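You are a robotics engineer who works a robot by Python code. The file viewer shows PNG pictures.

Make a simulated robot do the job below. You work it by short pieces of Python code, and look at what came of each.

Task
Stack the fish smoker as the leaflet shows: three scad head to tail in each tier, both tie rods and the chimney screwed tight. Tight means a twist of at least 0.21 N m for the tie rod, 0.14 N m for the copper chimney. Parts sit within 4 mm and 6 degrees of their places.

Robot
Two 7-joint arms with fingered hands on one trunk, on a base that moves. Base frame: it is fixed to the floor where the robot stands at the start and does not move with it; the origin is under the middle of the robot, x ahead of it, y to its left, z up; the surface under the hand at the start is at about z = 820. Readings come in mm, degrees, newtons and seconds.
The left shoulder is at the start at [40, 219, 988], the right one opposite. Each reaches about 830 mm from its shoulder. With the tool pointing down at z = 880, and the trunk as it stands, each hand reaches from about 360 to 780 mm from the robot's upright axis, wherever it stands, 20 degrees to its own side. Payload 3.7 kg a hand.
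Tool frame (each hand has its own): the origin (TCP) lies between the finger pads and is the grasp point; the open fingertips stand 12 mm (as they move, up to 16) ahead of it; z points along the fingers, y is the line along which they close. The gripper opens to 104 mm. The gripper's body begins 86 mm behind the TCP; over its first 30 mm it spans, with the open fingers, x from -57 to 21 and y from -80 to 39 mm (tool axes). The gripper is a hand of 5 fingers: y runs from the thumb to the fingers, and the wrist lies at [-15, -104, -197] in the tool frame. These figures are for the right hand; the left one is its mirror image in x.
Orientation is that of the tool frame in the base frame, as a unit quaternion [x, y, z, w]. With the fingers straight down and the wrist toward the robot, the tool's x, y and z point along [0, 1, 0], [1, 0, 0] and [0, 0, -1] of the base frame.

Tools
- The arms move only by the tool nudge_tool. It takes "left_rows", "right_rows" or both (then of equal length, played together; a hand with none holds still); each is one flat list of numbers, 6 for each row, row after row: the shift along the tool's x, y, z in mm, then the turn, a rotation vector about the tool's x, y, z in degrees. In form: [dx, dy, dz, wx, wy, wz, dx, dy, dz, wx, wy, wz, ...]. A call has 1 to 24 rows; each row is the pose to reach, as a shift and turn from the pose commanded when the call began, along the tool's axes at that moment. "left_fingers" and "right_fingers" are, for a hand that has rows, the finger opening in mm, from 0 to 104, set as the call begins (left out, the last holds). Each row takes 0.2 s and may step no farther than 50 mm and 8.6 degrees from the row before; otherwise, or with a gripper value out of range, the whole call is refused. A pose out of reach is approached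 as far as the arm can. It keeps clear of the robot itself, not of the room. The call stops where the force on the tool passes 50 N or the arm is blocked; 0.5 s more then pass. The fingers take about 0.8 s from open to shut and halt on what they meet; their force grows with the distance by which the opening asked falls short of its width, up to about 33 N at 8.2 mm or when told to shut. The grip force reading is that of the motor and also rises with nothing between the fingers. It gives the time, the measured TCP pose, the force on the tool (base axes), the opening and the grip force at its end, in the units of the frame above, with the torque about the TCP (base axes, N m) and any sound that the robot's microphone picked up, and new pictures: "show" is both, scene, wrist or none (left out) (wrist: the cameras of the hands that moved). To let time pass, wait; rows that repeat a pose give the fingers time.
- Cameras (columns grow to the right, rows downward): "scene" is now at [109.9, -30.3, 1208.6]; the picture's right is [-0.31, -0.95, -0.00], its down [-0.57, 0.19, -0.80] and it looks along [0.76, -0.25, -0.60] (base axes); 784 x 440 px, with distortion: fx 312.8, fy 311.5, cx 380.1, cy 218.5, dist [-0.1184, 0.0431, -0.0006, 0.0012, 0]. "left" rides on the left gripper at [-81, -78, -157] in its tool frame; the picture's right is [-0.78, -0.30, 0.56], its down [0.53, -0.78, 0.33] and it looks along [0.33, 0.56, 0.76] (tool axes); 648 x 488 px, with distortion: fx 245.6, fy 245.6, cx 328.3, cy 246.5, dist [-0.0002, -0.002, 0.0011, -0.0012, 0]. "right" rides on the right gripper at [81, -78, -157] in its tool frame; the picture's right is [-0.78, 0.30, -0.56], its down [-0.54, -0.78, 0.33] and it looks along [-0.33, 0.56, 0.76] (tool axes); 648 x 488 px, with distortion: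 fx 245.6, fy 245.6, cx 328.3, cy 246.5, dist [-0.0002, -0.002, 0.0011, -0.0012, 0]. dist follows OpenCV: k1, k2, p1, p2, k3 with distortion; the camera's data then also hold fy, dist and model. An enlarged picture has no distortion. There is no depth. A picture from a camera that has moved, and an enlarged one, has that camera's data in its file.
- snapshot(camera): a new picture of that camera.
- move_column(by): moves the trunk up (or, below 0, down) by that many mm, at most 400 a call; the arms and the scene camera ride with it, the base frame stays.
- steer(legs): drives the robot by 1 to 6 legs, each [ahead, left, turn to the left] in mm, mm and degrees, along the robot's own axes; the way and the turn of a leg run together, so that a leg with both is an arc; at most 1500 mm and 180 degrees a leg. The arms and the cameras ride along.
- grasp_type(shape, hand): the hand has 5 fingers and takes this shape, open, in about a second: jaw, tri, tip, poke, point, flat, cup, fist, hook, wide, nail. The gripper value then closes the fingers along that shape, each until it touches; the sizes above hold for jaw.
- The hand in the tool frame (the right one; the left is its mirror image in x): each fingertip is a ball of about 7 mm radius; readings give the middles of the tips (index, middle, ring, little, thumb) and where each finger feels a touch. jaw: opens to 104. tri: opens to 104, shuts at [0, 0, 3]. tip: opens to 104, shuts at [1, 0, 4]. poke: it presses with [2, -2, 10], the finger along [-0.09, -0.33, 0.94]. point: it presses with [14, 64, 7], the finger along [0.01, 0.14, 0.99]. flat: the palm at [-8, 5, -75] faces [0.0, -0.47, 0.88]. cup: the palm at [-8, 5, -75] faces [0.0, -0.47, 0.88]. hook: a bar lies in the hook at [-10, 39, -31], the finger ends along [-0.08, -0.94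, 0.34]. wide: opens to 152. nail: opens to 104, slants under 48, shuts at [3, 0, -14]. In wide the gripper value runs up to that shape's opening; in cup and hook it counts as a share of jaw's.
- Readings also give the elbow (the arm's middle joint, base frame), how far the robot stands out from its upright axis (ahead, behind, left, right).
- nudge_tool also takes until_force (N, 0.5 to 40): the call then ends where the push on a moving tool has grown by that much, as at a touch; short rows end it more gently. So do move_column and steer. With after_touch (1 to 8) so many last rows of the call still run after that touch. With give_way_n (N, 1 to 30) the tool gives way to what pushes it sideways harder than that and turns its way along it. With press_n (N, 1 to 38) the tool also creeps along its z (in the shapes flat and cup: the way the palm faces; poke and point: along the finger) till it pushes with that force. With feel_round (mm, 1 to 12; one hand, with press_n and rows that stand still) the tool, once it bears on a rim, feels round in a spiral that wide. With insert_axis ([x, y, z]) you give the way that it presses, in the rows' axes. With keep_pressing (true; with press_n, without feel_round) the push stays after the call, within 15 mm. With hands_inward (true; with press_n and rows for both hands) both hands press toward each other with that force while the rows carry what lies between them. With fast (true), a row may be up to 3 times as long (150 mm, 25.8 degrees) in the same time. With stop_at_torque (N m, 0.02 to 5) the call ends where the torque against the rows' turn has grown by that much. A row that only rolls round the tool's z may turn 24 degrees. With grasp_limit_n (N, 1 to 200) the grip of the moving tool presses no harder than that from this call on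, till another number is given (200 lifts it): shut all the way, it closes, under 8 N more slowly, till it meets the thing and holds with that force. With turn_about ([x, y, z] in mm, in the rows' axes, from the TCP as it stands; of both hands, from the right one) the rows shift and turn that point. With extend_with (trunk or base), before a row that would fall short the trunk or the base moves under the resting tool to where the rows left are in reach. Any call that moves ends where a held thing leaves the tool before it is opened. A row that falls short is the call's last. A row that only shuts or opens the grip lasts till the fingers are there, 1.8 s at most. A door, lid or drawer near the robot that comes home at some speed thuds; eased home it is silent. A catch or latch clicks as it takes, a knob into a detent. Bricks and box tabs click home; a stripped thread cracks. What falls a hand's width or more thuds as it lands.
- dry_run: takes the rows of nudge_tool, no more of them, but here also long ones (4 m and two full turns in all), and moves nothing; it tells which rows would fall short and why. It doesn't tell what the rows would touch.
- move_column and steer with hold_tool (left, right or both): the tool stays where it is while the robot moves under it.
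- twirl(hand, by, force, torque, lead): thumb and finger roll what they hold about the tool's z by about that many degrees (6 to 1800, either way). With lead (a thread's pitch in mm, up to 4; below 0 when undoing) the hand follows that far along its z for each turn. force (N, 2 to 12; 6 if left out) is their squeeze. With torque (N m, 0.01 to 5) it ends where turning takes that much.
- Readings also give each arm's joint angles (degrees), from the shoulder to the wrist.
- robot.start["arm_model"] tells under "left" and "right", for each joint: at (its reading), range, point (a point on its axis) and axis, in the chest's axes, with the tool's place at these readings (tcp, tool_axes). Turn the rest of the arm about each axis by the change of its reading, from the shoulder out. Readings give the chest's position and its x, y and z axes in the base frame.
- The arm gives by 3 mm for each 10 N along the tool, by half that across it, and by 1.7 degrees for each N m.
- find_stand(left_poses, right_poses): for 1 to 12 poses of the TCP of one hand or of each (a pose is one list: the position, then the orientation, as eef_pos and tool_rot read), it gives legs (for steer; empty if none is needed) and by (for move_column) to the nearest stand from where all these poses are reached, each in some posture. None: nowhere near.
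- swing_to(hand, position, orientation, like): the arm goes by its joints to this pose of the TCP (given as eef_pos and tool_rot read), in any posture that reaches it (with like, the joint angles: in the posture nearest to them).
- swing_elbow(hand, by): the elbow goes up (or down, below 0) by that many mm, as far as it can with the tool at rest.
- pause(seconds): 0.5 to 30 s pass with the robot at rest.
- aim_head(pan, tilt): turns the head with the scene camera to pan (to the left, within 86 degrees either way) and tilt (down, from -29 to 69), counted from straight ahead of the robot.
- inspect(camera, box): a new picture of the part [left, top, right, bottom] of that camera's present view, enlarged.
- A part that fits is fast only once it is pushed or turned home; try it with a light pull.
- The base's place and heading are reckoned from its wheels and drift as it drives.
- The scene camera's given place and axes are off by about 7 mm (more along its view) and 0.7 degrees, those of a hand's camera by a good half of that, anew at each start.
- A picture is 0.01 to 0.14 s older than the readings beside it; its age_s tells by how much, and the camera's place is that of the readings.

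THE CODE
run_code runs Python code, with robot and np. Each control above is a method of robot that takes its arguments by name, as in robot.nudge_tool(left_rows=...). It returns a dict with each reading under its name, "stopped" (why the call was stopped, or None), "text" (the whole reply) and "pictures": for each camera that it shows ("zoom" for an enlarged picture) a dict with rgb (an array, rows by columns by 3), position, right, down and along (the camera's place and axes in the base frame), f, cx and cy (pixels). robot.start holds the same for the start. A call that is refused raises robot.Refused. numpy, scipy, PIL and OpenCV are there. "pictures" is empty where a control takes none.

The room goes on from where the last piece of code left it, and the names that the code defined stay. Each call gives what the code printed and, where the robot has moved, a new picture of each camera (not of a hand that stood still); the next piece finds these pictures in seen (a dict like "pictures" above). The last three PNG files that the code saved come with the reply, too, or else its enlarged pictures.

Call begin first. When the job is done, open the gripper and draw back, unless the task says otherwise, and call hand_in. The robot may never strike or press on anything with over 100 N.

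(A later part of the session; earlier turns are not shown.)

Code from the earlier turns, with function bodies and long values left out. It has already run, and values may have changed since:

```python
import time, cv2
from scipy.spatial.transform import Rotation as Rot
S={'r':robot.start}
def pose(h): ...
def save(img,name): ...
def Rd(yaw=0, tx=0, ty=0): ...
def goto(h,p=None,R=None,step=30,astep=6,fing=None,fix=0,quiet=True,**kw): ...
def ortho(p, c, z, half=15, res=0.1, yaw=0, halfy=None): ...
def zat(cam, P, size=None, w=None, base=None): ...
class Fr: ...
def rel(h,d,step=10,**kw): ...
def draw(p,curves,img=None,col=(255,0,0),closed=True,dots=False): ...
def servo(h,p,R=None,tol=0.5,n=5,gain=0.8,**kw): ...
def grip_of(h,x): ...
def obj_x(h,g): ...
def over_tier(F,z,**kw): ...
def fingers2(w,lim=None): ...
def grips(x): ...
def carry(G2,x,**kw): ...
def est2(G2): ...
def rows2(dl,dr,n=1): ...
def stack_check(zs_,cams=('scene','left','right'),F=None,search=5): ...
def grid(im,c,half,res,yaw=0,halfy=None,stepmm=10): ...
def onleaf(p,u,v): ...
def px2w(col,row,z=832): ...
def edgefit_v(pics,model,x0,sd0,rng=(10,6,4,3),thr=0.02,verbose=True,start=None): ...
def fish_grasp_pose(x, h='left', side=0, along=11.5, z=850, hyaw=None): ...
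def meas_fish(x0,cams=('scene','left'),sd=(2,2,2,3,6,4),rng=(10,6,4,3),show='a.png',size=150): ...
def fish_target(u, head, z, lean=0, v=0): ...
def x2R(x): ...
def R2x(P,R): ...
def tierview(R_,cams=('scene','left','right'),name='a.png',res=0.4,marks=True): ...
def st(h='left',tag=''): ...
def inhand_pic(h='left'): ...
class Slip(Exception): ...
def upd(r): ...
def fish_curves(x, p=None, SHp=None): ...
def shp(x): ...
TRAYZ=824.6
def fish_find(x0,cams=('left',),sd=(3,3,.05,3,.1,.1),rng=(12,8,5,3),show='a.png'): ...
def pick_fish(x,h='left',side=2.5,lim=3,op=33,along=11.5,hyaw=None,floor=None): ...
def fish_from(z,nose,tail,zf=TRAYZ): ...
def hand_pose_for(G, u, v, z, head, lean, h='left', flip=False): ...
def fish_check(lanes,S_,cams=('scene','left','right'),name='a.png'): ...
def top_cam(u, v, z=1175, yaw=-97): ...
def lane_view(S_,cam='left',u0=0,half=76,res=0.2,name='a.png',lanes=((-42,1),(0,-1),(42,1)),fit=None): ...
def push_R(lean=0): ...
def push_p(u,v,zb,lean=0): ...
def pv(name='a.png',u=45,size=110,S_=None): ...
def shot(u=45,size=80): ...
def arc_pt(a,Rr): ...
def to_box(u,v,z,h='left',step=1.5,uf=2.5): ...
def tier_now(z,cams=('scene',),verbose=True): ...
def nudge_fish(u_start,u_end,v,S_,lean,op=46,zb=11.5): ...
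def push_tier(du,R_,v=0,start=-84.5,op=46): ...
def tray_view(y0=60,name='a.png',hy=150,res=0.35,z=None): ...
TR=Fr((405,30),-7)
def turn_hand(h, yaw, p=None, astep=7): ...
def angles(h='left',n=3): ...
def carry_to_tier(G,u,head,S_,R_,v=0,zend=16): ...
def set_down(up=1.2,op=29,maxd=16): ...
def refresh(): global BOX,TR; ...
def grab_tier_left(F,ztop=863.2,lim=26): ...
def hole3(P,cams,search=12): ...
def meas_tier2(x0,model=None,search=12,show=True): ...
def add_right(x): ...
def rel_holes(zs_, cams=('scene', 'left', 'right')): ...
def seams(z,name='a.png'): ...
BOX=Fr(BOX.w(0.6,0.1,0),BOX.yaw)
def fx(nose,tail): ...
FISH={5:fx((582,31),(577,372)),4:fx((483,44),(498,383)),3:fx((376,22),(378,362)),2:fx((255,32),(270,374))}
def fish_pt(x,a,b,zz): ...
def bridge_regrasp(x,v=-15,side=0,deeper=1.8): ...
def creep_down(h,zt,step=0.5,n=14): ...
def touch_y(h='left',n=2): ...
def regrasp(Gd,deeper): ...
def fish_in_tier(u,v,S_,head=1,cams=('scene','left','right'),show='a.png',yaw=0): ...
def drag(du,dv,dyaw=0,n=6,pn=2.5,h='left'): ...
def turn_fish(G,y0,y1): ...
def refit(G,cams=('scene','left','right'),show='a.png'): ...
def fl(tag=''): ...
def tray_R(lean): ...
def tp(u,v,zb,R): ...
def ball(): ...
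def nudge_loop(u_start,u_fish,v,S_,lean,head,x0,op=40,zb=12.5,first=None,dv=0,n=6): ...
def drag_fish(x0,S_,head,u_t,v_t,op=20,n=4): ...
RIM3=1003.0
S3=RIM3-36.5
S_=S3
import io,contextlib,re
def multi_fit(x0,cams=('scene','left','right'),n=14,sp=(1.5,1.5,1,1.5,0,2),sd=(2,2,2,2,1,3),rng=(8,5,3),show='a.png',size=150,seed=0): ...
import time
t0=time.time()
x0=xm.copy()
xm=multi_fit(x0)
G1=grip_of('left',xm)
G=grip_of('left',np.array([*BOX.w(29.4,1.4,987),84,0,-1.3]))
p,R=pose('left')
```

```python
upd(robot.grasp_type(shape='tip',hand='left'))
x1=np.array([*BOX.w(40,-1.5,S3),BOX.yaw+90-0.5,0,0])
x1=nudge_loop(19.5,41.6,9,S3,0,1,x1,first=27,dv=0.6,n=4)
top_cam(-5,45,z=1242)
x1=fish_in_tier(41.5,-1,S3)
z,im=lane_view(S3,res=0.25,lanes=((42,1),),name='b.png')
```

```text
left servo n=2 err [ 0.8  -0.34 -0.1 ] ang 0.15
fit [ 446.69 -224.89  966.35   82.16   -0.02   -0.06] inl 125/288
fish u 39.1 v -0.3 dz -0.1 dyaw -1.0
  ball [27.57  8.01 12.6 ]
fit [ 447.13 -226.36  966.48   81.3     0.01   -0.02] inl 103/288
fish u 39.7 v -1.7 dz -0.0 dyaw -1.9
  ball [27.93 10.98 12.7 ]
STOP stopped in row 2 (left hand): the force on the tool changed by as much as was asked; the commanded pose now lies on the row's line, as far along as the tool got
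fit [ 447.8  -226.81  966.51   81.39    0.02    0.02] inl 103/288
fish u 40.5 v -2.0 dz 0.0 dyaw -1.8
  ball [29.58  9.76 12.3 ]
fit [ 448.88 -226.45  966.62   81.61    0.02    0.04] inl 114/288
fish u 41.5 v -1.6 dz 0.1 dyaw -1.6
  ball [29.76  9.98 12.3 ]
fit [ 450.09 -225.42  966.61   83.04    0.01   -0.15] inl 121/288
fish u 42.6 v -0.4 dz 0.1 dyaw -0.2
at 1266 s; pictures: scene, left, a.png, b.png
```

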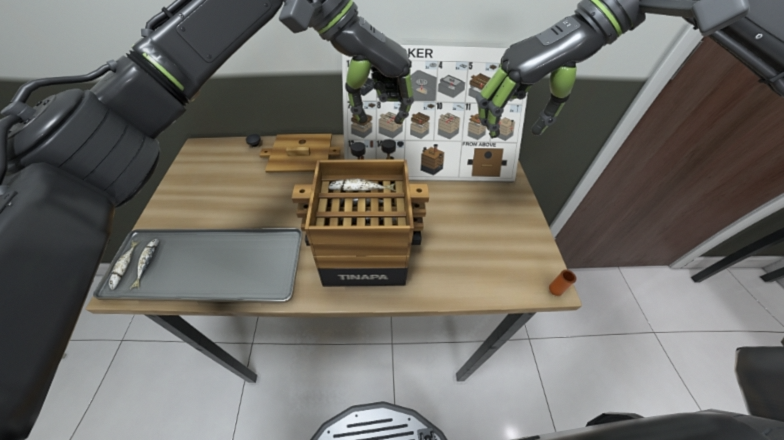

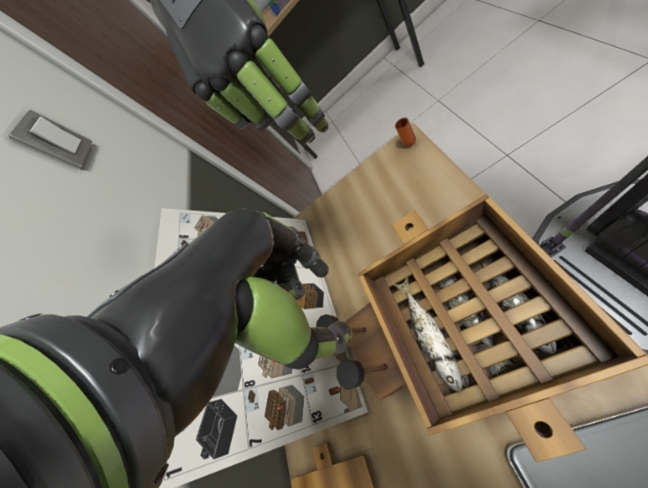

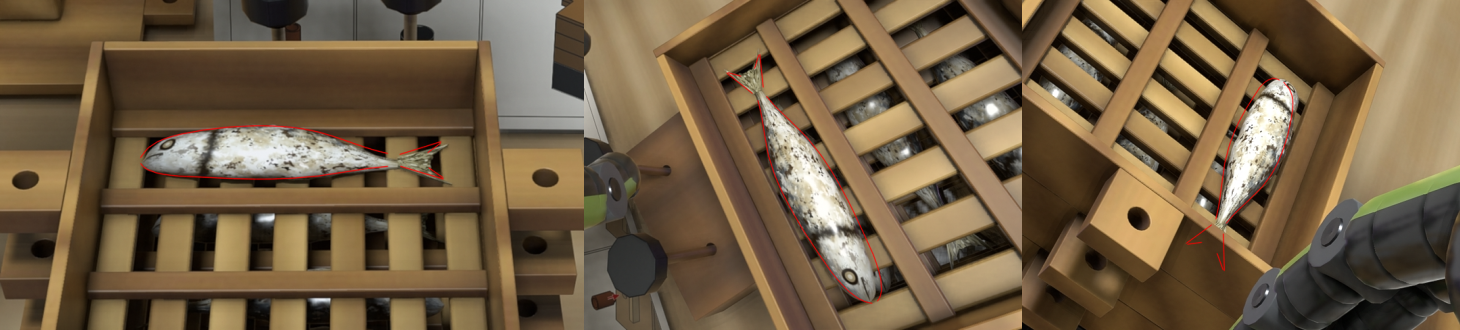

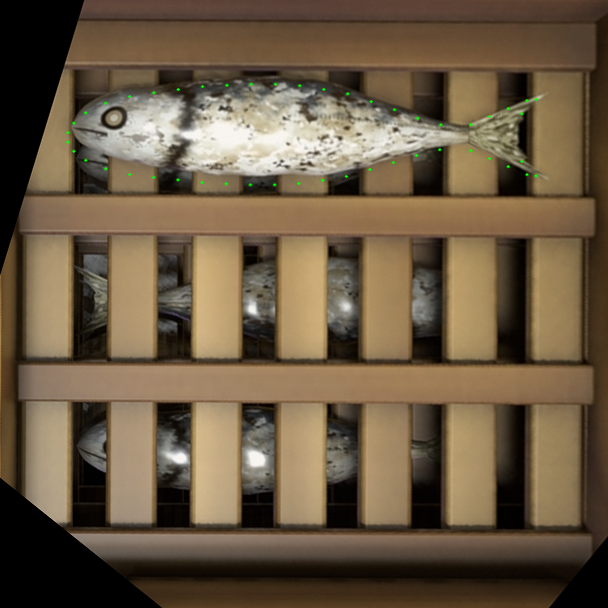

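```python
goto('left',[440,20,1090],Rd(-97))
upd(robot.grasp_type(shape='tri',hand='left'))
goto('left',[470,205,905],Rd(-97),fing=33); upd(robot.pause(seconds=0.5)); print(S['r']['left_joint angles'])
x2=fish_find(FISH[2],cams=('left','scene'),show='b.png'); print(x2)
assert np.linalg.norm(x2[:2]-FISH[2][:2])<5
G,a=bridge_regrasp(x2,v=0,side=1.0,deeper=2.5)
```

```text
left at [ 438.6   22.4 1088.4] err [-1.4  2.4 -1.6] ang 0.47 q [85.4, 45.7, -57.6, 80.1, 115.1, -98.7, -54.9] F [0.4, 0.2, 0.1]
[71.3, 49.7, -60.6, 48.0, 107.7, -99.7, -98.4]
fit [434.25 227.1  824.6   -4.66  -0.    -0.01] inl 99/192
[434.25 227.1  824.6   -4.66  -0.    -0.01]
left at [443.4 223.7 857. ] err [-2.23 -1.47 -1.6 ] ang 0.17 q [65.0, 55.6, -63.4, 53.3, 111.9, -92.7, -100.4] F [0.1, 0.1, 0.6]
left servo n=3 err [ 0.77  1.03 -1.4 ] ang 0.12
STOP stopped in row 9 (left hand): the force on the tool changed by as much as was asked; the commanded pose now lies on the row's line, as far along as the tool got
down t=1280.1 p [448.2, 226.1, 835.7] w 33.3 gf 0.0 F [0.2, -0.5, 1.0] tips [[-8.8, 24.0, 4.7], [9.0, 24.0, 3.5], [0.1, -23.6, 3.3]] touch [[-13.1, 24.8, 11.9], None, None] stopped in row 9 (left hand): the force on the tool changed by as much as was asked; the commanded pose now lies on the row's line, as far along as the tool got
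press t=1281.1 p [447.9, 224.6, 836.8] w 33.5 gf 0.0 F [-0.04, 0.07, 2.0] tips [[-9.1, 23.7, 3.7], [9.0, 24.0, 3.5], [0.1, -23.6, 3.3]] touch [[-13.1, 23.9, 11.1], [13.8, 22.0, 12.6], [-3.8, -27.6, 12.8]] 
closed t=1281.8 p [447.9, 224.6, 837.2] w 19.7 gf 1.2 F [0.18, -0.12, 3.28] tips [[-8.7, 17.7, 3.6], [7.6, 15.9, 4.3], [0.2, -19.8, 3.2]] touch [[-8.6, 14.5, 10.3], [9.4, 11.2, 8.0], [-2.0, -19.1, 10.0]] 
fit [411.38  29.04 836.65  -7.62  -0.05  -2.82] inl 72/192
 t=1293.3 p [457.6, 20.1, 848.6] w 17.0 gf 3.3 F [-0.4, -0.9, -0.3] tips [[-8.7, 15.2, 3.9], [8.6, 15.5, 4.0], [0.5, -18.6, 3.0]] touch [[-8.8, 10.1, 6.4], [9.1, 10.1, 5.1], [-0.2, -13.3, 5.5]] 
STOP stopped in row 8 (left hand): the force on the tool changed by as much as was asked; the commanded pose now lies on the row's line, as far along as the tool got
down t=1295.5 p [457.5, 22.3, 843.1] w 17.1 gf 2.1 F [1.1, 0.7, 0.7] tips [[-8.7, 15.2, 3.9], [8.6, 15.5, 4.0], [0.5, -18.6, 3.0]] touch [[-9.8, 9.8, 5.6], [9.0, 10.0, 6.4], [-0.3, -14.2, 4.7]] stopped in row 8 (left hand): the force on the tool changed by as much as was asked; the commanded pose now lies on the row's line, as far along as the tool got
fish z at touch 6.490629498236785
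left servo n=5 err [1.5 0.3 0.5] ang 0.11
closed t=1301.4 p [459.1, 22.6, 841.1] w 19.8 gf 4.0 F [0.05, 0.04, 0.34] tips [[-8.8, 17.8, 3.8], [8.6, 17.7, 3.8], [-0.4, -18.7, 2.9]] touch [[-9.1, 12.0, 4.6], [7.8, 12.0, 5.0], [0.0, -11.6, 2.5]] 
contact below ball centre [ 1.4   1.13 -0.87]
fit [447.39  24.54 839.94  -7.28   0.43  -3.78] inl 82/192
grip [-11.5   -1.     9.45]
at 1304 s; pictures: scene, left, b.png, a.png
```

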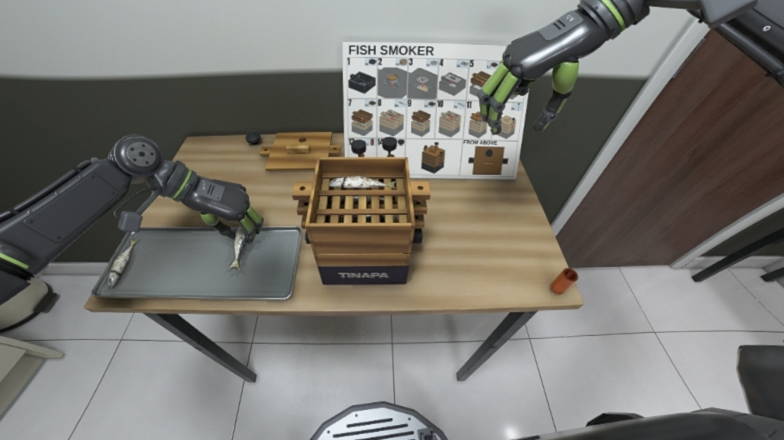

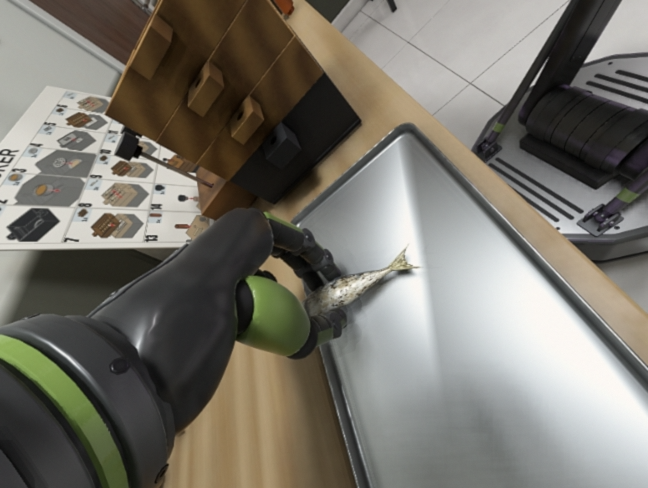

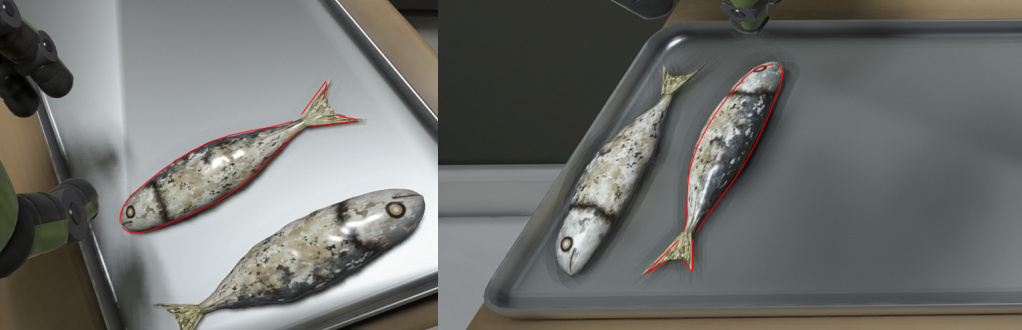

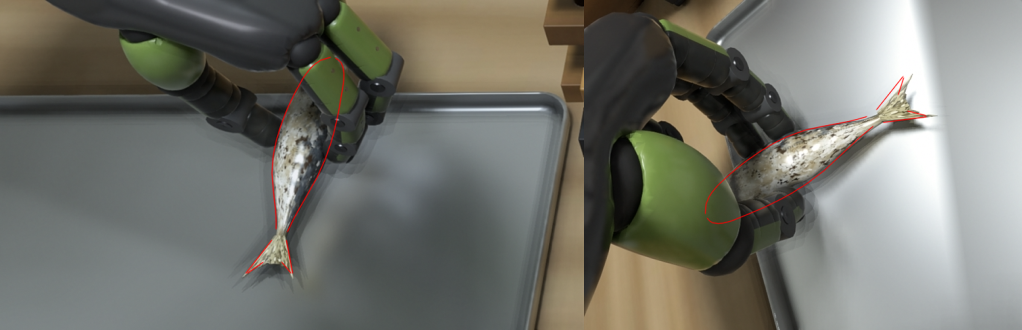

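```python
def regrasp_z(Gd,zt):
    z0=S.get('zclose'); r=rel('left',[0,0,-14],step=1.5,until_force=2); st('left','down')
    p,R=pose('left')
    upd(robot.nudge_tool(left_rows=[0.]*6*2,left_fingers=33))
    creep_down('left',zt); dz=p[2]-pose('left')[0][2]
    upd(robot.nudge_tool(left_rows=[0.]*6*4,left_fingers=0,grasp_limit_n=4)); st('left','closed')
    rel('left',[0,0,10],step=3); a=angles()
    g0=np.array([Gd[0][0],touch_y(),8.3+np.nanmean(a)*.8])
    xm=multi_fit(obj_x('left',(g0,Gd[1])),('scene','left'),n=6,sp=(1.5,.7,.7,1,0,1),sd=(2,1,1,2,1,2)); xm[4]=0
    Gd=grip_of('left',xm); print('grip',Gd[0]); return Gd,a
G,a=regrasp_z(G,839.5)
```

```text
STOP stopped in row 11 (left hand): the force on the tool changed by as much as was asked; the commanded pose now lies on the row's line, as far along as the tool got
down t=1306.3 p [458.3, 21.2, 841.1] w 17.2 gf 4.0 F [-0.2, -0.2, 0.4] tips [[-8.8, 17.8, 3.8], [8.6, 17.7, 3.8], [-1.2, -17.9, 2.7]] touch [[-8.7, 12.2, 5.7], [7.3, 11.1, 5.9], [-0.7, -11.1, 3.1]] stopped in row 11 (left hand): the force on the tool changed by as much as was asked; the commanded pose now lies on the row's line, as far along as the tool got
creep 2 z err -0.60
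closed t=1310.7 p [457.8, 21.7, 838.8] w 16.8 gf 3.7 F [-0.07, 0.07, 0.06] tips [[-9.3, 16.0, 4.0], [7.9, 15.6, 3.8], [-0.6, -18.6, 3.5]] touch [[-7.6, 10.4, 2.2], [8.3, 11.4, 2.9], [-0.5, -13.0, 2.1]] 
contact below ball centre [-0.93 -0.8  -1.63]
96 [  8.72 247.35 841.15] [-7.48  0.11 -4.27]
96 [  8.81 247.44 840.75] [-7.38  0.06 -3.97]
93 [  8.76 247.33 841.24] [-7.5   0.16 -4.36]
grip [-11.67  -0.71   6.63]
at 1314 s; pictures: scene, a.png
```

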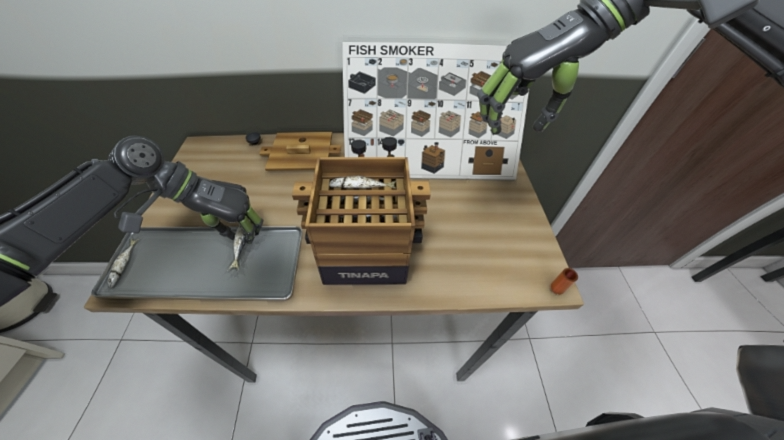

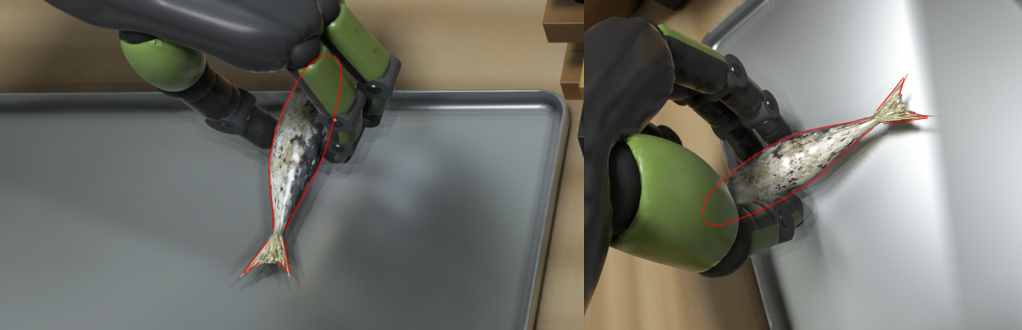

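```python
G0=G
G,a=turn_fish(G,-7,83); print(G[0]); G=G0
assert -2.5<np.nanmean(a)<0.8
carry_to_tier(G,-29,1,S3,RIM3,zend=22)
a=angles()
xm=multi_fit(obj_x('left',G),n=6); print(BOX.l(obj_x('left',G)[:3]),obj_x('left',G)[3:])
```

```text
left at [423.4  12.5 846.7] err [2.22 0.59 2.5 ] ang 0.19 q [59.2, 49.3, -63.8, 87.2, 103.9, -74.6, -67.2] F [0.3, -0.4, -0.1]
left at [418.6  16.4 843.1] err [-1.96 -1.54 -2.1 ] ang 0.44 q [55.2, 58.3, -64.8, 101.2, 91.4, -56.0, -33.1] F [0.3, 1.7, 0.2]
 t=1322.4 p [410.6, 25.8, 843.9] w 17.8 gf 3.9 F [-0.3, -0.1, 0.6] tips [[-9.3, 16.0, 4.0], [7.9, 15.6, 3.8], [-0.3, -18.1, 3.0]] touch [[-8.7, 11.1, 3.1], [7.9, 11.6, 2.8], [0.0, -13.0, 1.7]] 
contact below ball centre [-1.03 -0.83 -1.33]
fit [407.62  14.38 837.23  82.69   0.69  -0.77] inl 74/192
[407.62  14.38 837.23  82.69   0.69  -0.77] [408.6   14.25 837.39  82.8   -0.06  -0.06]
[-11.64  -1.7    6.79]
 t=1332.0 p [381.8, -205.5, 1024.6] w 16.5 gf 3.9 F [-0.2, -0.2, -1.1] tips [[-9.1, 15.0, 5.0], [8.5, 16.5, 4.1], [-0.9, -19.8, 2.5]] touch [[-8.1, 9.9, 4.2], [8.0, 11.2, 3.7], [0.0, -13.1, 2.1]] 
 t=1333.7 p [381.5, -205.8, 996.0] w 16.4 gf 3.7 F [1.0, -0.2, -0.1] tips [[-9.1, 15.0, 5.0], [8.5, 16.5, 4.1], [-0.9, -19.8, 2.5]] touch [[-8.4, 9.8, 3.5], [7.7, 10.5, 2.5], [-0.5, -13.2, 2.4]] 
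contact below ball centre [-1.47 -1.07 -0.3 ]
130 [-27.17  -0.34 989.41] [84.63 -0.08  1.32]
130 [-28.57  -0.73 988.14] [84.16 -0.19 -2.98]
121 [-29.6   -1.06 989.8 ] [82.76  0.1  -0.85]
[-28.35  -0.71 989.59] [82.96 -0.06 -0.06]
at 1335 s; pictures: scene, left, a.png
```

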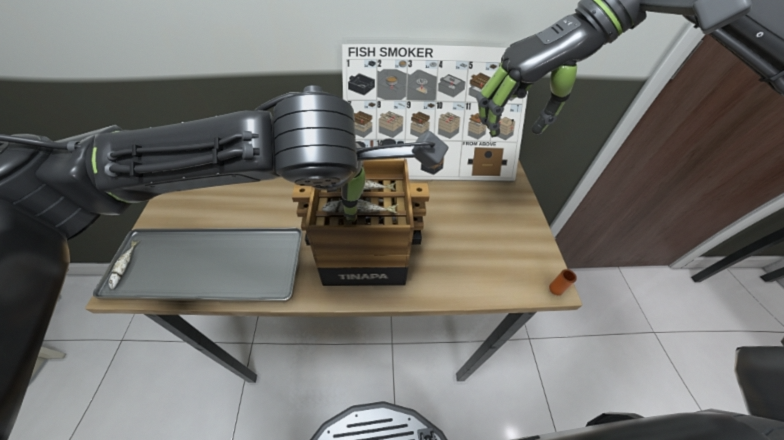

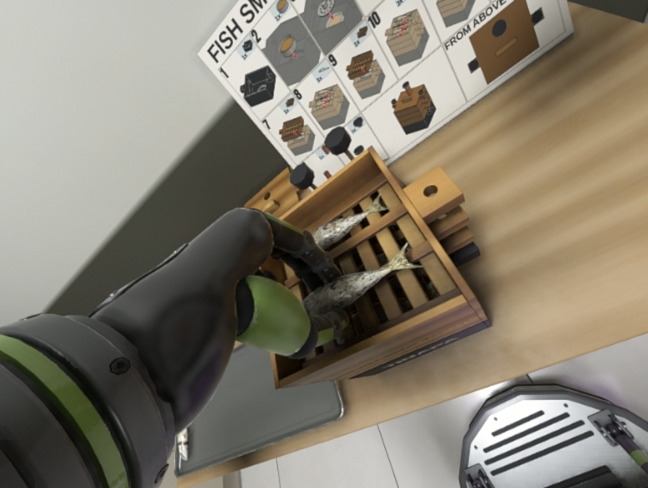

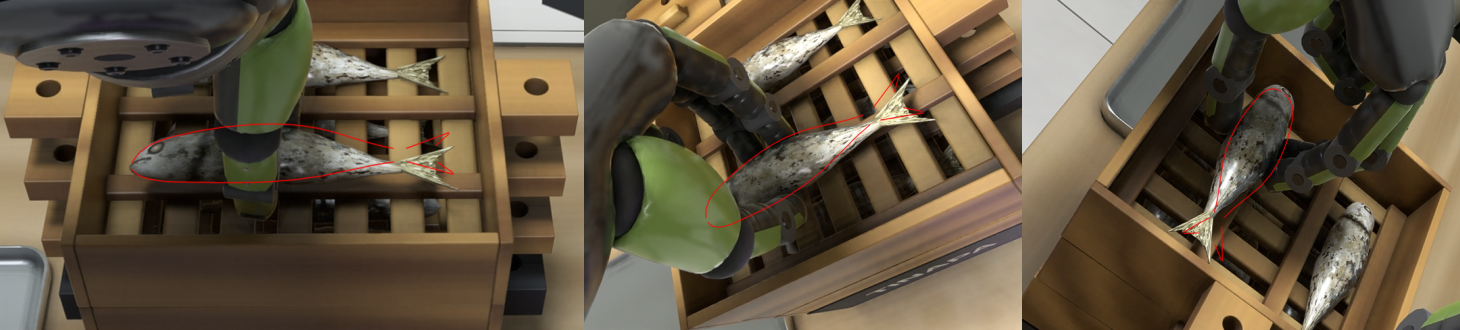

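```python
G=(np.array([-11.9,-1.4,6.8]),G0[1])
p,R=hand_pose_for(G,-32,0,S_+21,1,20); goto('left',p,R,step=4,astep=3,until_force=3); st(); fl()
p,R=hand_pose_for(G,-40.5,0.8,S_+18.5,1,20); servo('left',p,R,tol=0.7,n=5,until_force=2.5); upd(robot.pause(seconds=0.5)); st(); fl()
r=rel('left',[0,0,-7],step=1.0,until_force=1.8); upd(robot.pause(seconds=0.5)); st('left','down'); fl()
```

```text
t=1336.8 p [379.2, -203.6, 993.5] w 17.0 gf 4.0 F [0.4, 0.4, -0.7] tips [[-9.1, 15.0, 5.0], [8.5, 16.5, 4.1], [-0.9, -19.8, 2.5]] touch [[-7.8, 10.5, 4.4], [7.2, 11.5, 2.7], [-0.7, -13.4, 1.8]] 
 fish [-33.81   0.89  21.14] [83.01 19.98  0.58]
left servo n=4 err [-0.02  0.22 -0.01] ang 0.23
 t=1340.0 p [372.5, -202.7, 991.0] w 16.0 gf 4.3 F [-0.12, 0.16, -0.2] tips [[-9.1, 15.0, 5.0], [8.5, 16.5, 4.1], [-0.5, -19.9, 3.8]] touch [[-7.9, 9.9, 4.0], [7.9, 10.4, 3.7], [0.4, -12.8, 2.0]] 
 fish [-40.53   0.99  18.63] [83.18 19.98  0.55]
STOP stopped in row 9 (left hand): the force on the tool changed by as much as was asked; the commanded pose now lies on the row's line, as far along as the tool got
down t=1342.7 p [373.1, -203.2, 987.7] w 17.4 gf 3.7 F [0.15, -0.11, 0.06] tips [[-8.8, 14.9, 3.9], [8.5, 16.5, 4.1], [0.4, -19.5, 3.0]] touch [[-7.6, 11.6, 4.9], [8.5, 9.2, 2.7], [0.6, -13.3, 2.3]] 
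 fish [-39.88   0.56  15.33] [83.18 19.98  0.55]
at 1343 s; pictures: scene, left
```

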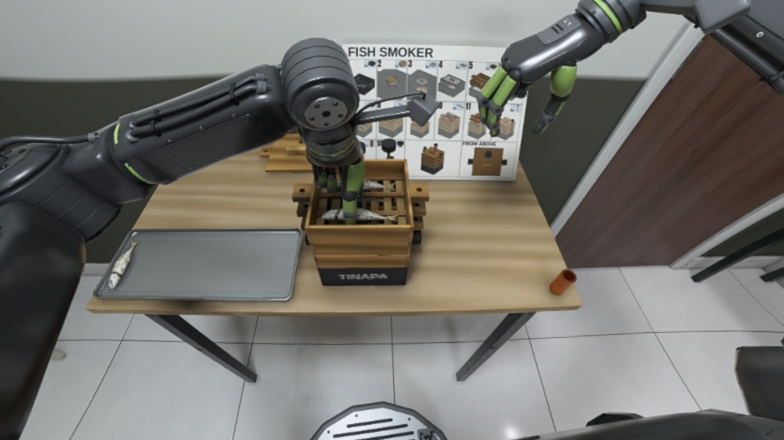

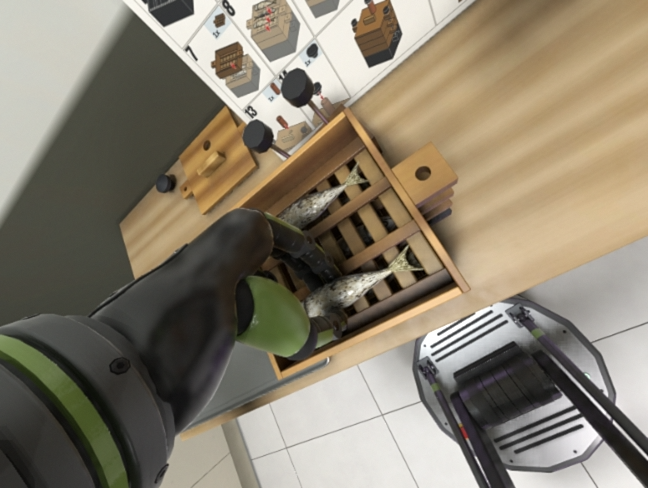

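```python
rel('left',BOX.R.apply([-0.6,0,1.0]),step=2); fl()
upd(robot.nudge_tool(left_rows=[0.]*6*3,left_fingers=28.5)); st()
p,R=pose('left'); goto('left',p-R.apply([0,0,28]),R,step=5,until_force=3); st()
rel('left',[0,0,50],step=15)
top_cam(-5,45,z=1242)
z,im=lane_view(S3,res=0.25,lanes=((42,1),(-42,1)),name='b.png')
```

```text
fish [-40.69   0.49  17.3 ] [83.1  19.98  0.4 ]
 t=1344.7 p [372.4, -203.1, 990.0] w 28.1 gf 0.0 F [-0.06, -0.02, 0.3] tips [[-7.8, 22.8, 4.4], [8.8, 21.1, 4.7], [1.6, -23.3, 2.5]] touch [[-4.2, 23.7, 12.3], None, None] 
 t=1346.7 p [382.8, -204.0, 1015.4] w 27.5 gf 0.1 F [-0.1, -0.1, 0.2] tips [[-7.8, 22.8, 4.4], [8.8, 21.1, 4.7], [-0.5, -22.8, 3.0]] touch None
at 1353 s; pictures: scene, left, b.png
```

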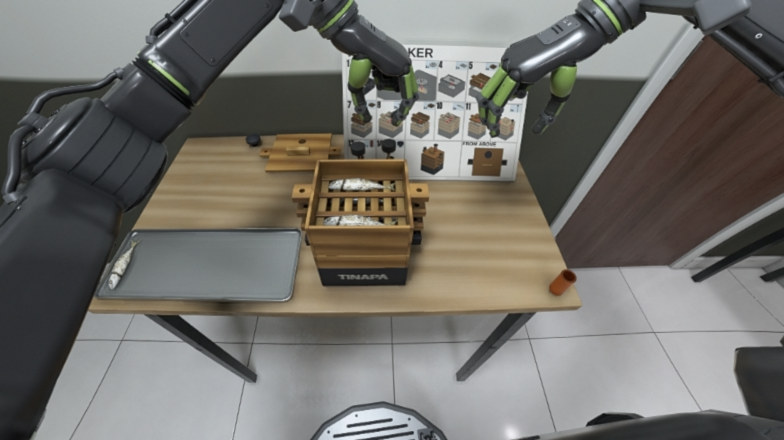

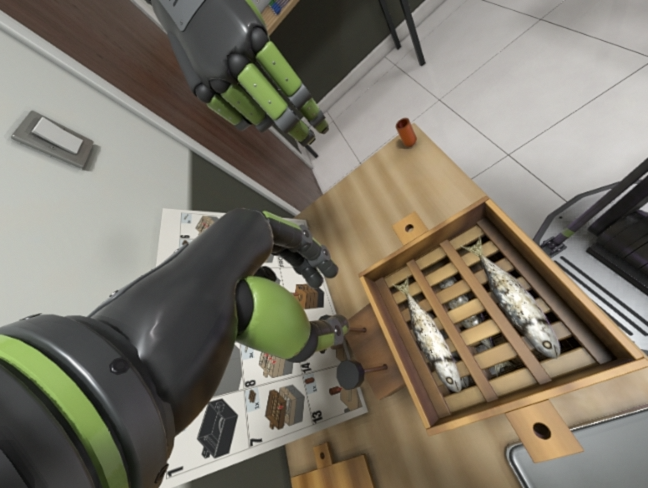

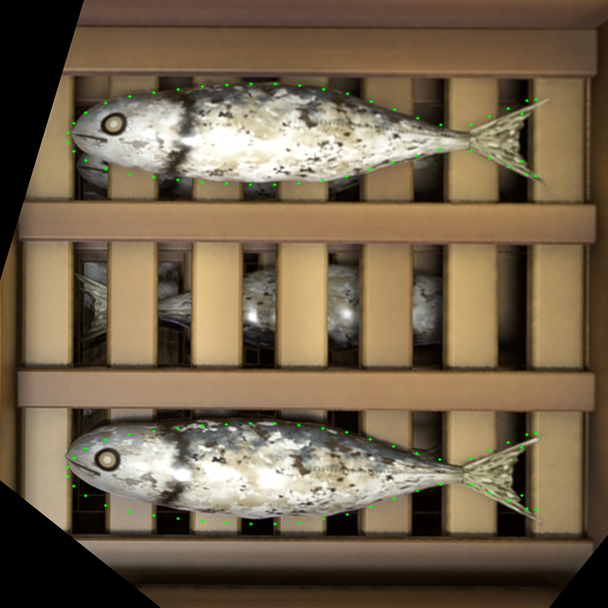

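```python
goto('left',[440,20,1090],Rd(-97))
upd(robot.grasp_type(shape='tip',hand='left'))
goto('left',[440,200,960],Rd(-50),fing=36)
goto('left',[430,320,930],Rd(-7)); upd(robot.pause(seconds=0.5)); print(S['r']['left_joint angles'])
xl=meas_fish(np.array([439.6,274,TRAYZ,176.7,0,0.]),('scene','left'),sd=(3,3,.1,3,.1,.1),rng=(12,8,5,3))[0]; l=TR.l(xl[:3]); print(l)
z=zat('left',[430,280,828],200); im,back=ortho(z,TR.w(0,250,0),TRAYZ+4,90,0.3,TR.yaw,60); save(grid(im,None,90,0.3,halfy=60),'b.png')
```

```text
[50.0, 85.9, -52.9, 90.4, 90.0, -50.1, -4.3]
fit [439.38 273.09 824.62 176.61  -0.     0.01] inl 111/192
[  6.34 246.01 824.62]
at 1363 s; pictures: scene, left, a.png, b.png
```

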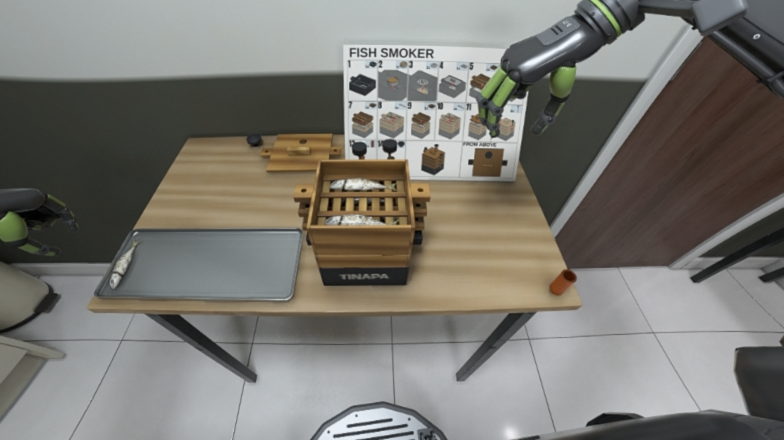

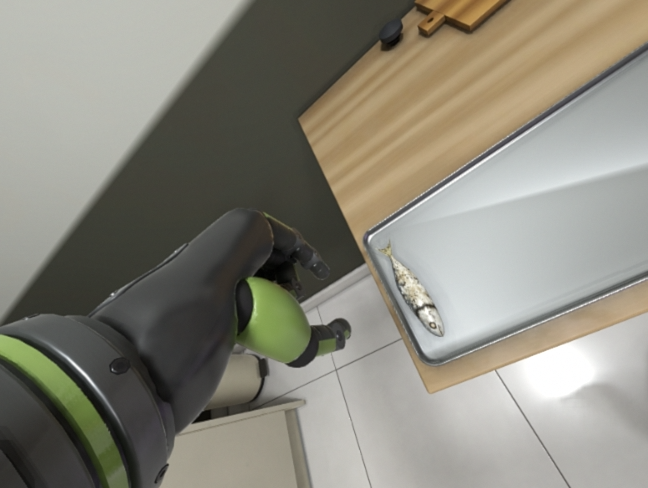

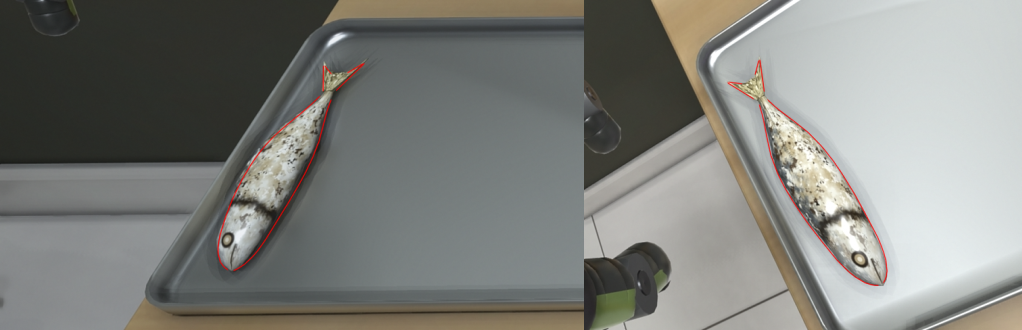

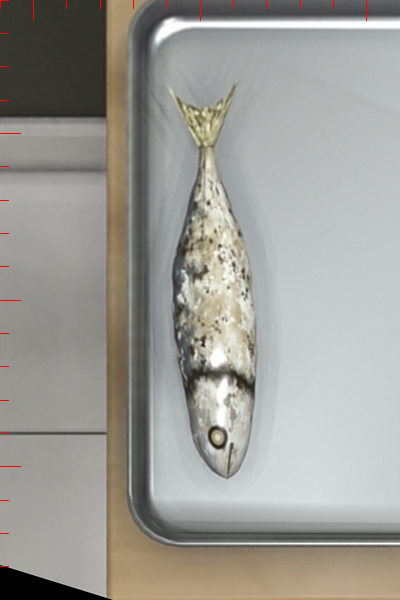

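```python
R=tray_R(0)
goto('left',tp(-4,262,TRAYZ+45,R),R,step=15)
servo('left',tp(-4,262,TRAYZ+26,R),R,tol=0.8,n=4,until_force=2.5); st()
r=rel('left',[0,0,-14],step=1.5,until_force=2); st(); print(ball())
rel('left',TR.R.apply([0,-7,0.5]),step=1.5,until_force=2.5); st(); print(ball())
b=ball()
if b[2]>12: r=rel('left',[0,0,11-b[2]],step=1.2,until_force=2); st(); print(ball())
rel('left',TR.R.apply([0,-38,0]),step=2.5,until_force=3); st(); print(ball()); b=ball()
rel('left',TR.R.apply([0,2,8]),step=3); rel('left',[0,0,50],step=15)
xl=meas_fish(np.array([*TR.w(6,b[1]-14,TRAYZ),173,0,0.]),('scene','left'),sd=(3,5,.1,5,.1,.1),rng=(14,10,6,3))[0]; print(TR.l(xl[:3]),xl[3])
```

```text
left servo n=3 err [ 0.67  0.69 -0.8 ] ang 0.48
 t=1368.1 p [431.7, 290.9, 852.8] w 35.9 gf 0.1 F [-1.2, -0.1, -0.2] tips [[-0.1, 25.0, 4.0], [8.8, -4.3, -46.9], [-0.5, -26.4, 3.0]] touch None 
 t=1370.7 p [432.3, 290.9, 839.6] w 35.9 gf 0.0 F [-0.4, -0.6, 0.4] tips [[-0.1, 25.0, 4.0], [8.8, -4.3, -46.9], [-0.5, -26.4, 3.0]] touch None 
[ -2.81 262.86  12.  ]
 t=1372.3 p [429.7, 283.4, 840.0] w 35.9 gf 0.1 F [-0.2, 0.3, -0.1] tips [[-0.1, 25.0, 4.0], [8.8, -4.3, -46.9], [-0.5, -26.4, 3.0]] touch None 
[ -4.5 255.1  12.4]
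 t=1373.0 p [430.2, 283.5, 838.8] w 36.0 gf 0.0 F [0.9, -0.1, 0.7] tips [[-0.1, 25.0, 4.0], [8.8, -4.3, -46.9], [-0.5, -26.4, 3.0]] touch [[-3.9, 24.2, 9.2], None, None] 
[ -4.01 255.26  11.2 ]
 t=1377.1 p [425.2, 245.4, 838.5] w 35.6 gf 0.0 F [0.8, 0.4, 0.2] tips [[-0.1, 25.0, 4.0], [8.8, -4.3, -46.9], [-0.5, -26.4, 3.0]] touch None 
[ -4.38 216.83  10.9 ]
fit [432.27 230.83 824.61 179.49   0.     0.  ] inl 105/192
[  4.37 203.2  824.61] 179.48965647438243
at 1380 s; pictures: scene, left, a.png
```

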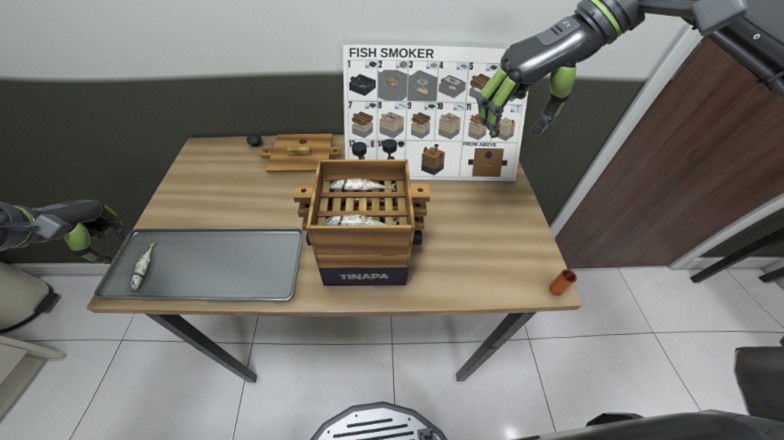

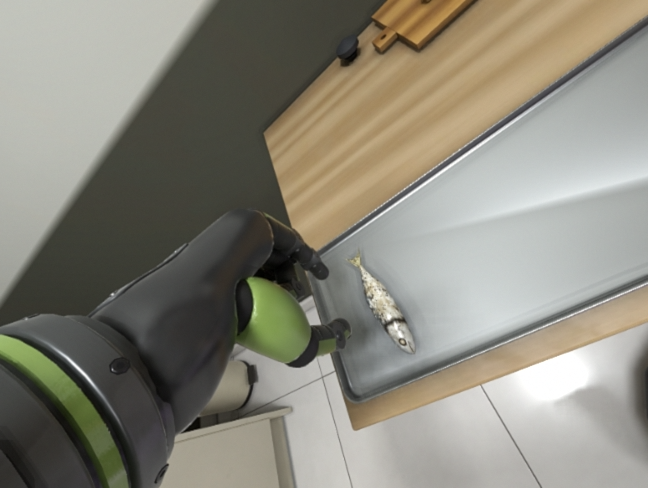

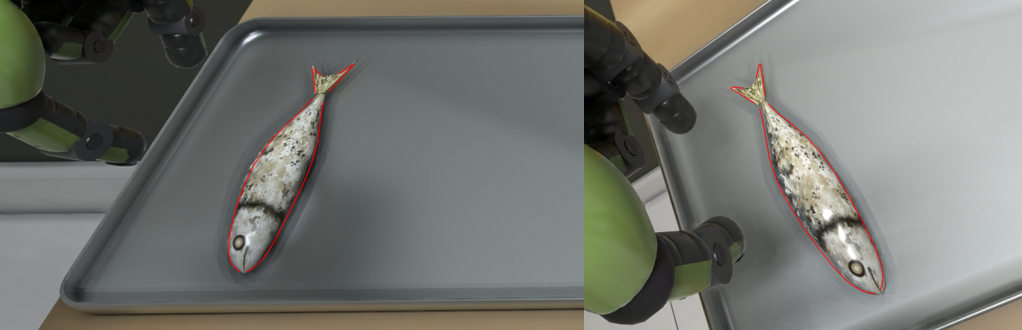

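```python
upd(robot.grasp_type(shape='tri',hand='left'))
goto('left',[421,231,895],Rd(-90.5),fing=33)
G,a=bridge_regrasp(xl,v=0,side=0,deeper=3.0)
```

```text
left at [420.9 233.7 857.4] err [ 0.13  2.77 -1.21] ang 0.17 q [58.0, 61.2, -56.5, 61.7, 111.8, -90.2, -95.3] F [0.4, -0.2, -0.5]
left servo n=3 err [ 0.43 -1.93 -0.51] ang 0.43
STOP stopped in row 10 (left hand): the force on the tool changed by as much as was asked; the commanded pose now lies on the row's line, as far along as the tool got
down t=1391.0 p [420.5, 229.4, 835.6] w 34.0 gf 0.0 F [0.9, -0.5, 0.0] tips [[-8.8, 23.9, 3.7], [9.2, 22.9, 3.0], [0.0, -24.0, 3.3]] touch [[-12.6, 24.4, 12.3], None, [-4.1, -27.6, 12.4]] stopped in row 10 (left hand): the force on the tool changed by as much as was asked; the commanded pose now lies on the row's line, as far along as the tool got
press t=1392.0 p [420.3, 229.1, 835.6] w 34.1 gf 0.0 F [-0.01, 0.1, 1.92] tips [[-8.8, 23.0, 4.0], [9.2, 22.9, 3.0], [0.1, -24.4, 3.4]] touch [[-11.8, 24.5, 12.5], None, [-2.9, -28.5, 12.2]] 
closed t=1392.7 p [420.3, 229.1, 836.0] w 20.9 gf 0.0 F [0.17, 0.95, 3.04] tips [[-9.3, 17.2, 4.3], [8.3, 17.3, 3.6], [0.6, -20.7, 2.8]] touch [[-7.8, 15.0, 8.6], None, [-2.2, -20.6, 10.2]] 
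fit [411.04  29.34 836.34 172.53   0.2   -2.23] inl 59/192
left at [367.6  33.4 850.8] err [1.71 0.63 2.41] ang 0.32 q [52.7, 56.1, -59.0, 96.1, 105.0, -77.7, -63.7] F [0.3, -1.1, -0.6]
 t=1404.4 p [367.6, 33.4, 850.8] w 20.0 gf 2.6 F [0.3, -1.1, -0.6] tips [[-8.9, 15.5, 4.8], [9.2, 16.1, 3.2], [1.3, -19.4, 3.0]] touch [[-8.4, 9.4, 5.5], [8.5, 10.5, 4.2], [0.0, -14.5, 5.1]] 
STOP stopped in row 10 (left hand): the force on the tool changed by as much as was asked; the commanded pose now lies on the row's line, as far along as the tool got
down t=1406.9 p [366.9, 32.7, 840.9] w 20.4 gf 2.7 F [-0.2, 0.5, 0.6] tips [[-9.3, 15.0, 3.7], [9.4, 15.1, 2.9], [0.8, -20.6, 2.8]] touch [[-8.9, 10.1, 5.0], [7.9, 9.7, 4.5], [0.1, -14.8, 4.6]] stopped in row 10 (left hand): the force on the tool changed by as much as was asked; the commanded pose now lies on the row's line, as far along as the tool got
fish z at touch 4.541551924462624
left servo n=5 err [-0.8 -0.5 -1.1] ang 0.00
closed t=1413.1 p [366.1, 32.3, 836.3] w 15.6 gf 4.2 F [-0.14, -0.12, 0.62] tips [[-8.2, 11.0, 2.9], [9.2, 12.8, 2.8], [-1.0, -11.1, 1.5]] touch None 
code101:7: RuntimeWarning: Mean of empty slice
  a=np.nanmean(A,0); print('contact below ball centre',a); return a
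contact below ball centre [-8.33   nan -9.17]
fit [377.12  31.49 839.25 172.99  -0.08  -5.99] inl 52/192
grip [11.96 -0.91  6.37]
at 1416 s; pictures: scene, left, a.png
```

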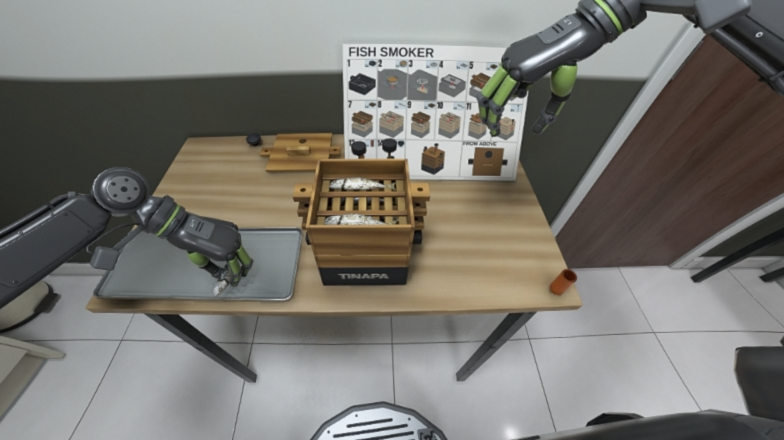

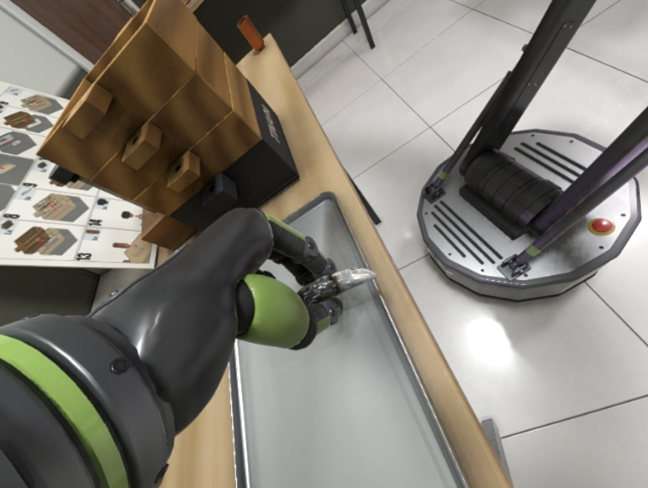

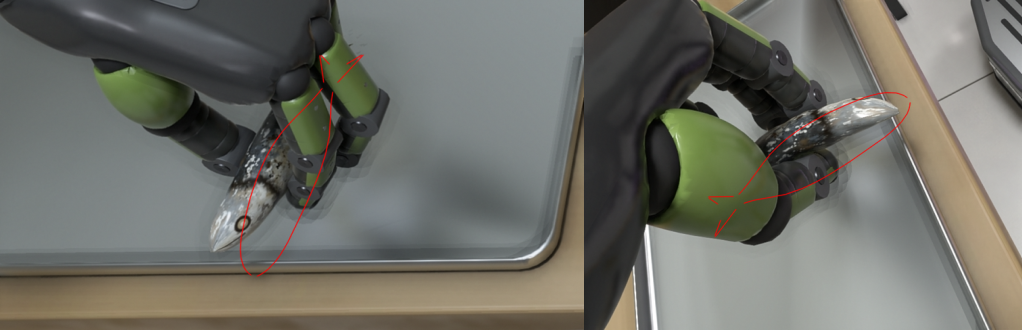

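```python
upd(robot.pause(seconds=0.5)); st()
p,R=pose('left'); print(TR.l(p)-[0,0,TRAYZ],S['r']['left_touch'])
z=zat('scene',p+[0,0,5],110); z2=zat('left',p+[0,0,5],110); save(np.hstack([z['rgb'][:436],z2['rgb'][:436]]),'a.png')
```

```text
t=1416.4 p [365.7, 31.7, 846.6] w 6.6 gf 4.0 F [-0.45, 0.06, -0.53] tips [[-9.6, 6.9, 4.1], [8.2, 9.8, 2.3], [-1.6, -7.1, 0.5]] touch [[-7.7, 5.7, -6.3], None, [-2.1, -3.8, -8.4]] 
[-37.75  -2.49  22.  ] [[-7.7, 5.7, -6.3], None, None, None, [-2.1, -3.8, -8.4]]
at 1416 s; pictures: scene, a.png
```

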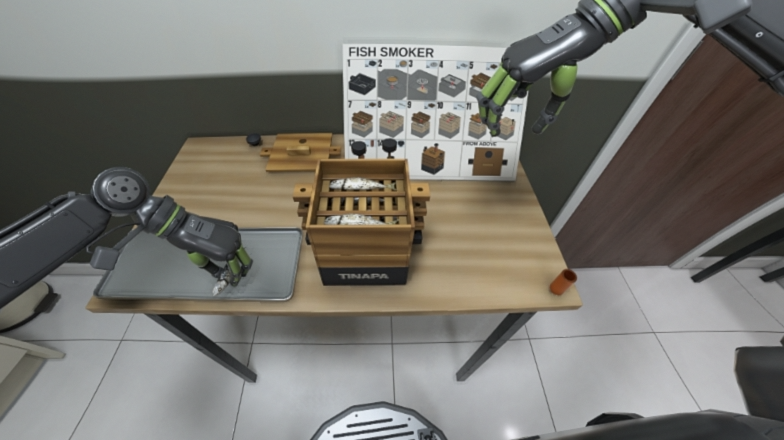

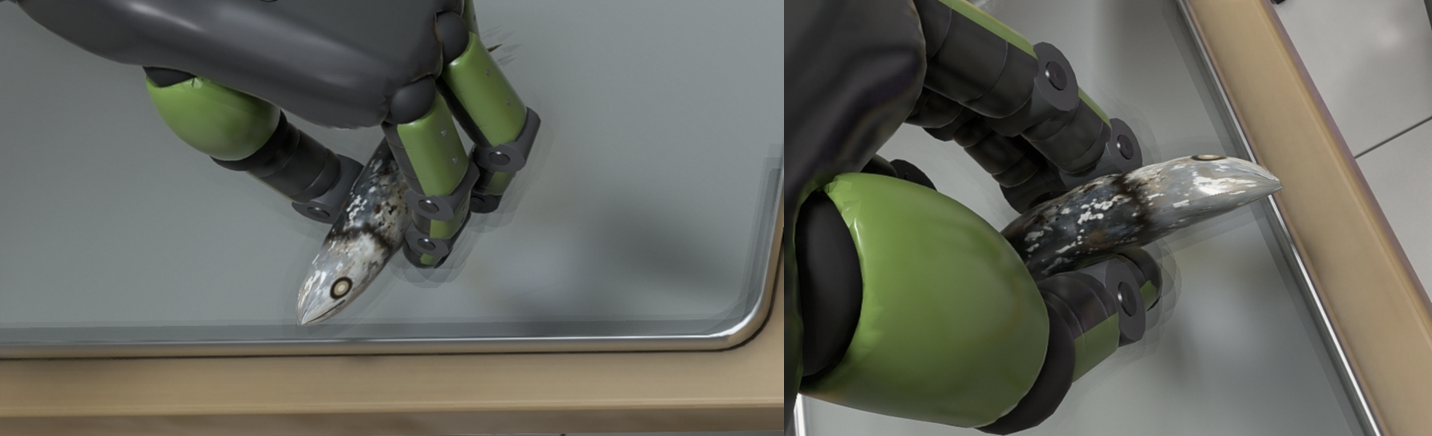

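```python
p,R=pose('left')
goto('left',TR.w(-5,20,TRAYZ+22),R,step=5); st()
Rl=Rot.from_rotvec(TR.R.apply([-28,0,0]),degrees=True)*Rd(TR.yaw-90)
goto('left',TR.w(-5,20,TRAYZ+22),Rl,step=5,astep=2.5,until_force=3); st(); print(S['r']['left_joint angles'])
r=rel('left',[0,0,-12],step=1.2,until_force=2); st(); print(TR.l(pose('left')[0])-[0,0,TRAYZ])
p,R=pose('left')
z=zat('scene',p+[0,0,5],110); z2=zat('left',p+[0,0,5],110); save(np.hstack([z['rgb'][:436],z2['rgb'][:436]]),'a.png')
```

```text
t=1418.7 p [400.9, 51.8, 845.6] w 6.4 gf 3.7 F [-0.1, -0.3, -0.9] tips [[-8.0, 7.0, 2.9], [8.2, 9.8, 2.3], [-1.6, -7.1, 0.5]] touch [[-7.9, 6.1, -6.8], None, [-2.0, -4.2, -6.4]] 
 t=1422.0 p [401.1, 49.8, 845.4] w 6.4 gf 3.9 F [0.8, 0.7, 0.4] tips [[-8.8, 5.4, 2.7], [8.2, 9.8, 2.3], [-1.6, -7.1, 0.5]] touch [[-8.7, 5.5, -7.3], None, [-1.6, -3.2, -7.3]] 
[42.9, 51.8, -47.7, 72.0, 129.2, -83.7, -94.0]
STOP stopped in row 12 (left hand): the force on the tool changed by as much as was asked; the commanded pose now lies on the row's line, as far along as the tool got
 t=1424.8 p [402.3, 50.9, 837.5] w 2.8 gf 4.4 F [0.8, 0.2, 0.5] tips [[-8.6, 5.9, 3.9], [9.7, 6.5, 3.4], [-1.4, -5.7, 2.3]] touch [[-9.4, 7.9, -11.2], [9.2, 9.1, -5.3], [-2.9, -4.2, -0.6]] stopped in row 12 (left hand): the force on the tool changed by as much as was asked; the commanded pose now lies on the row's line, as far along as the tool got
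[-3.73 20.97 12.9 ]
at 1425 s; pictures: scene, left, a.png
```

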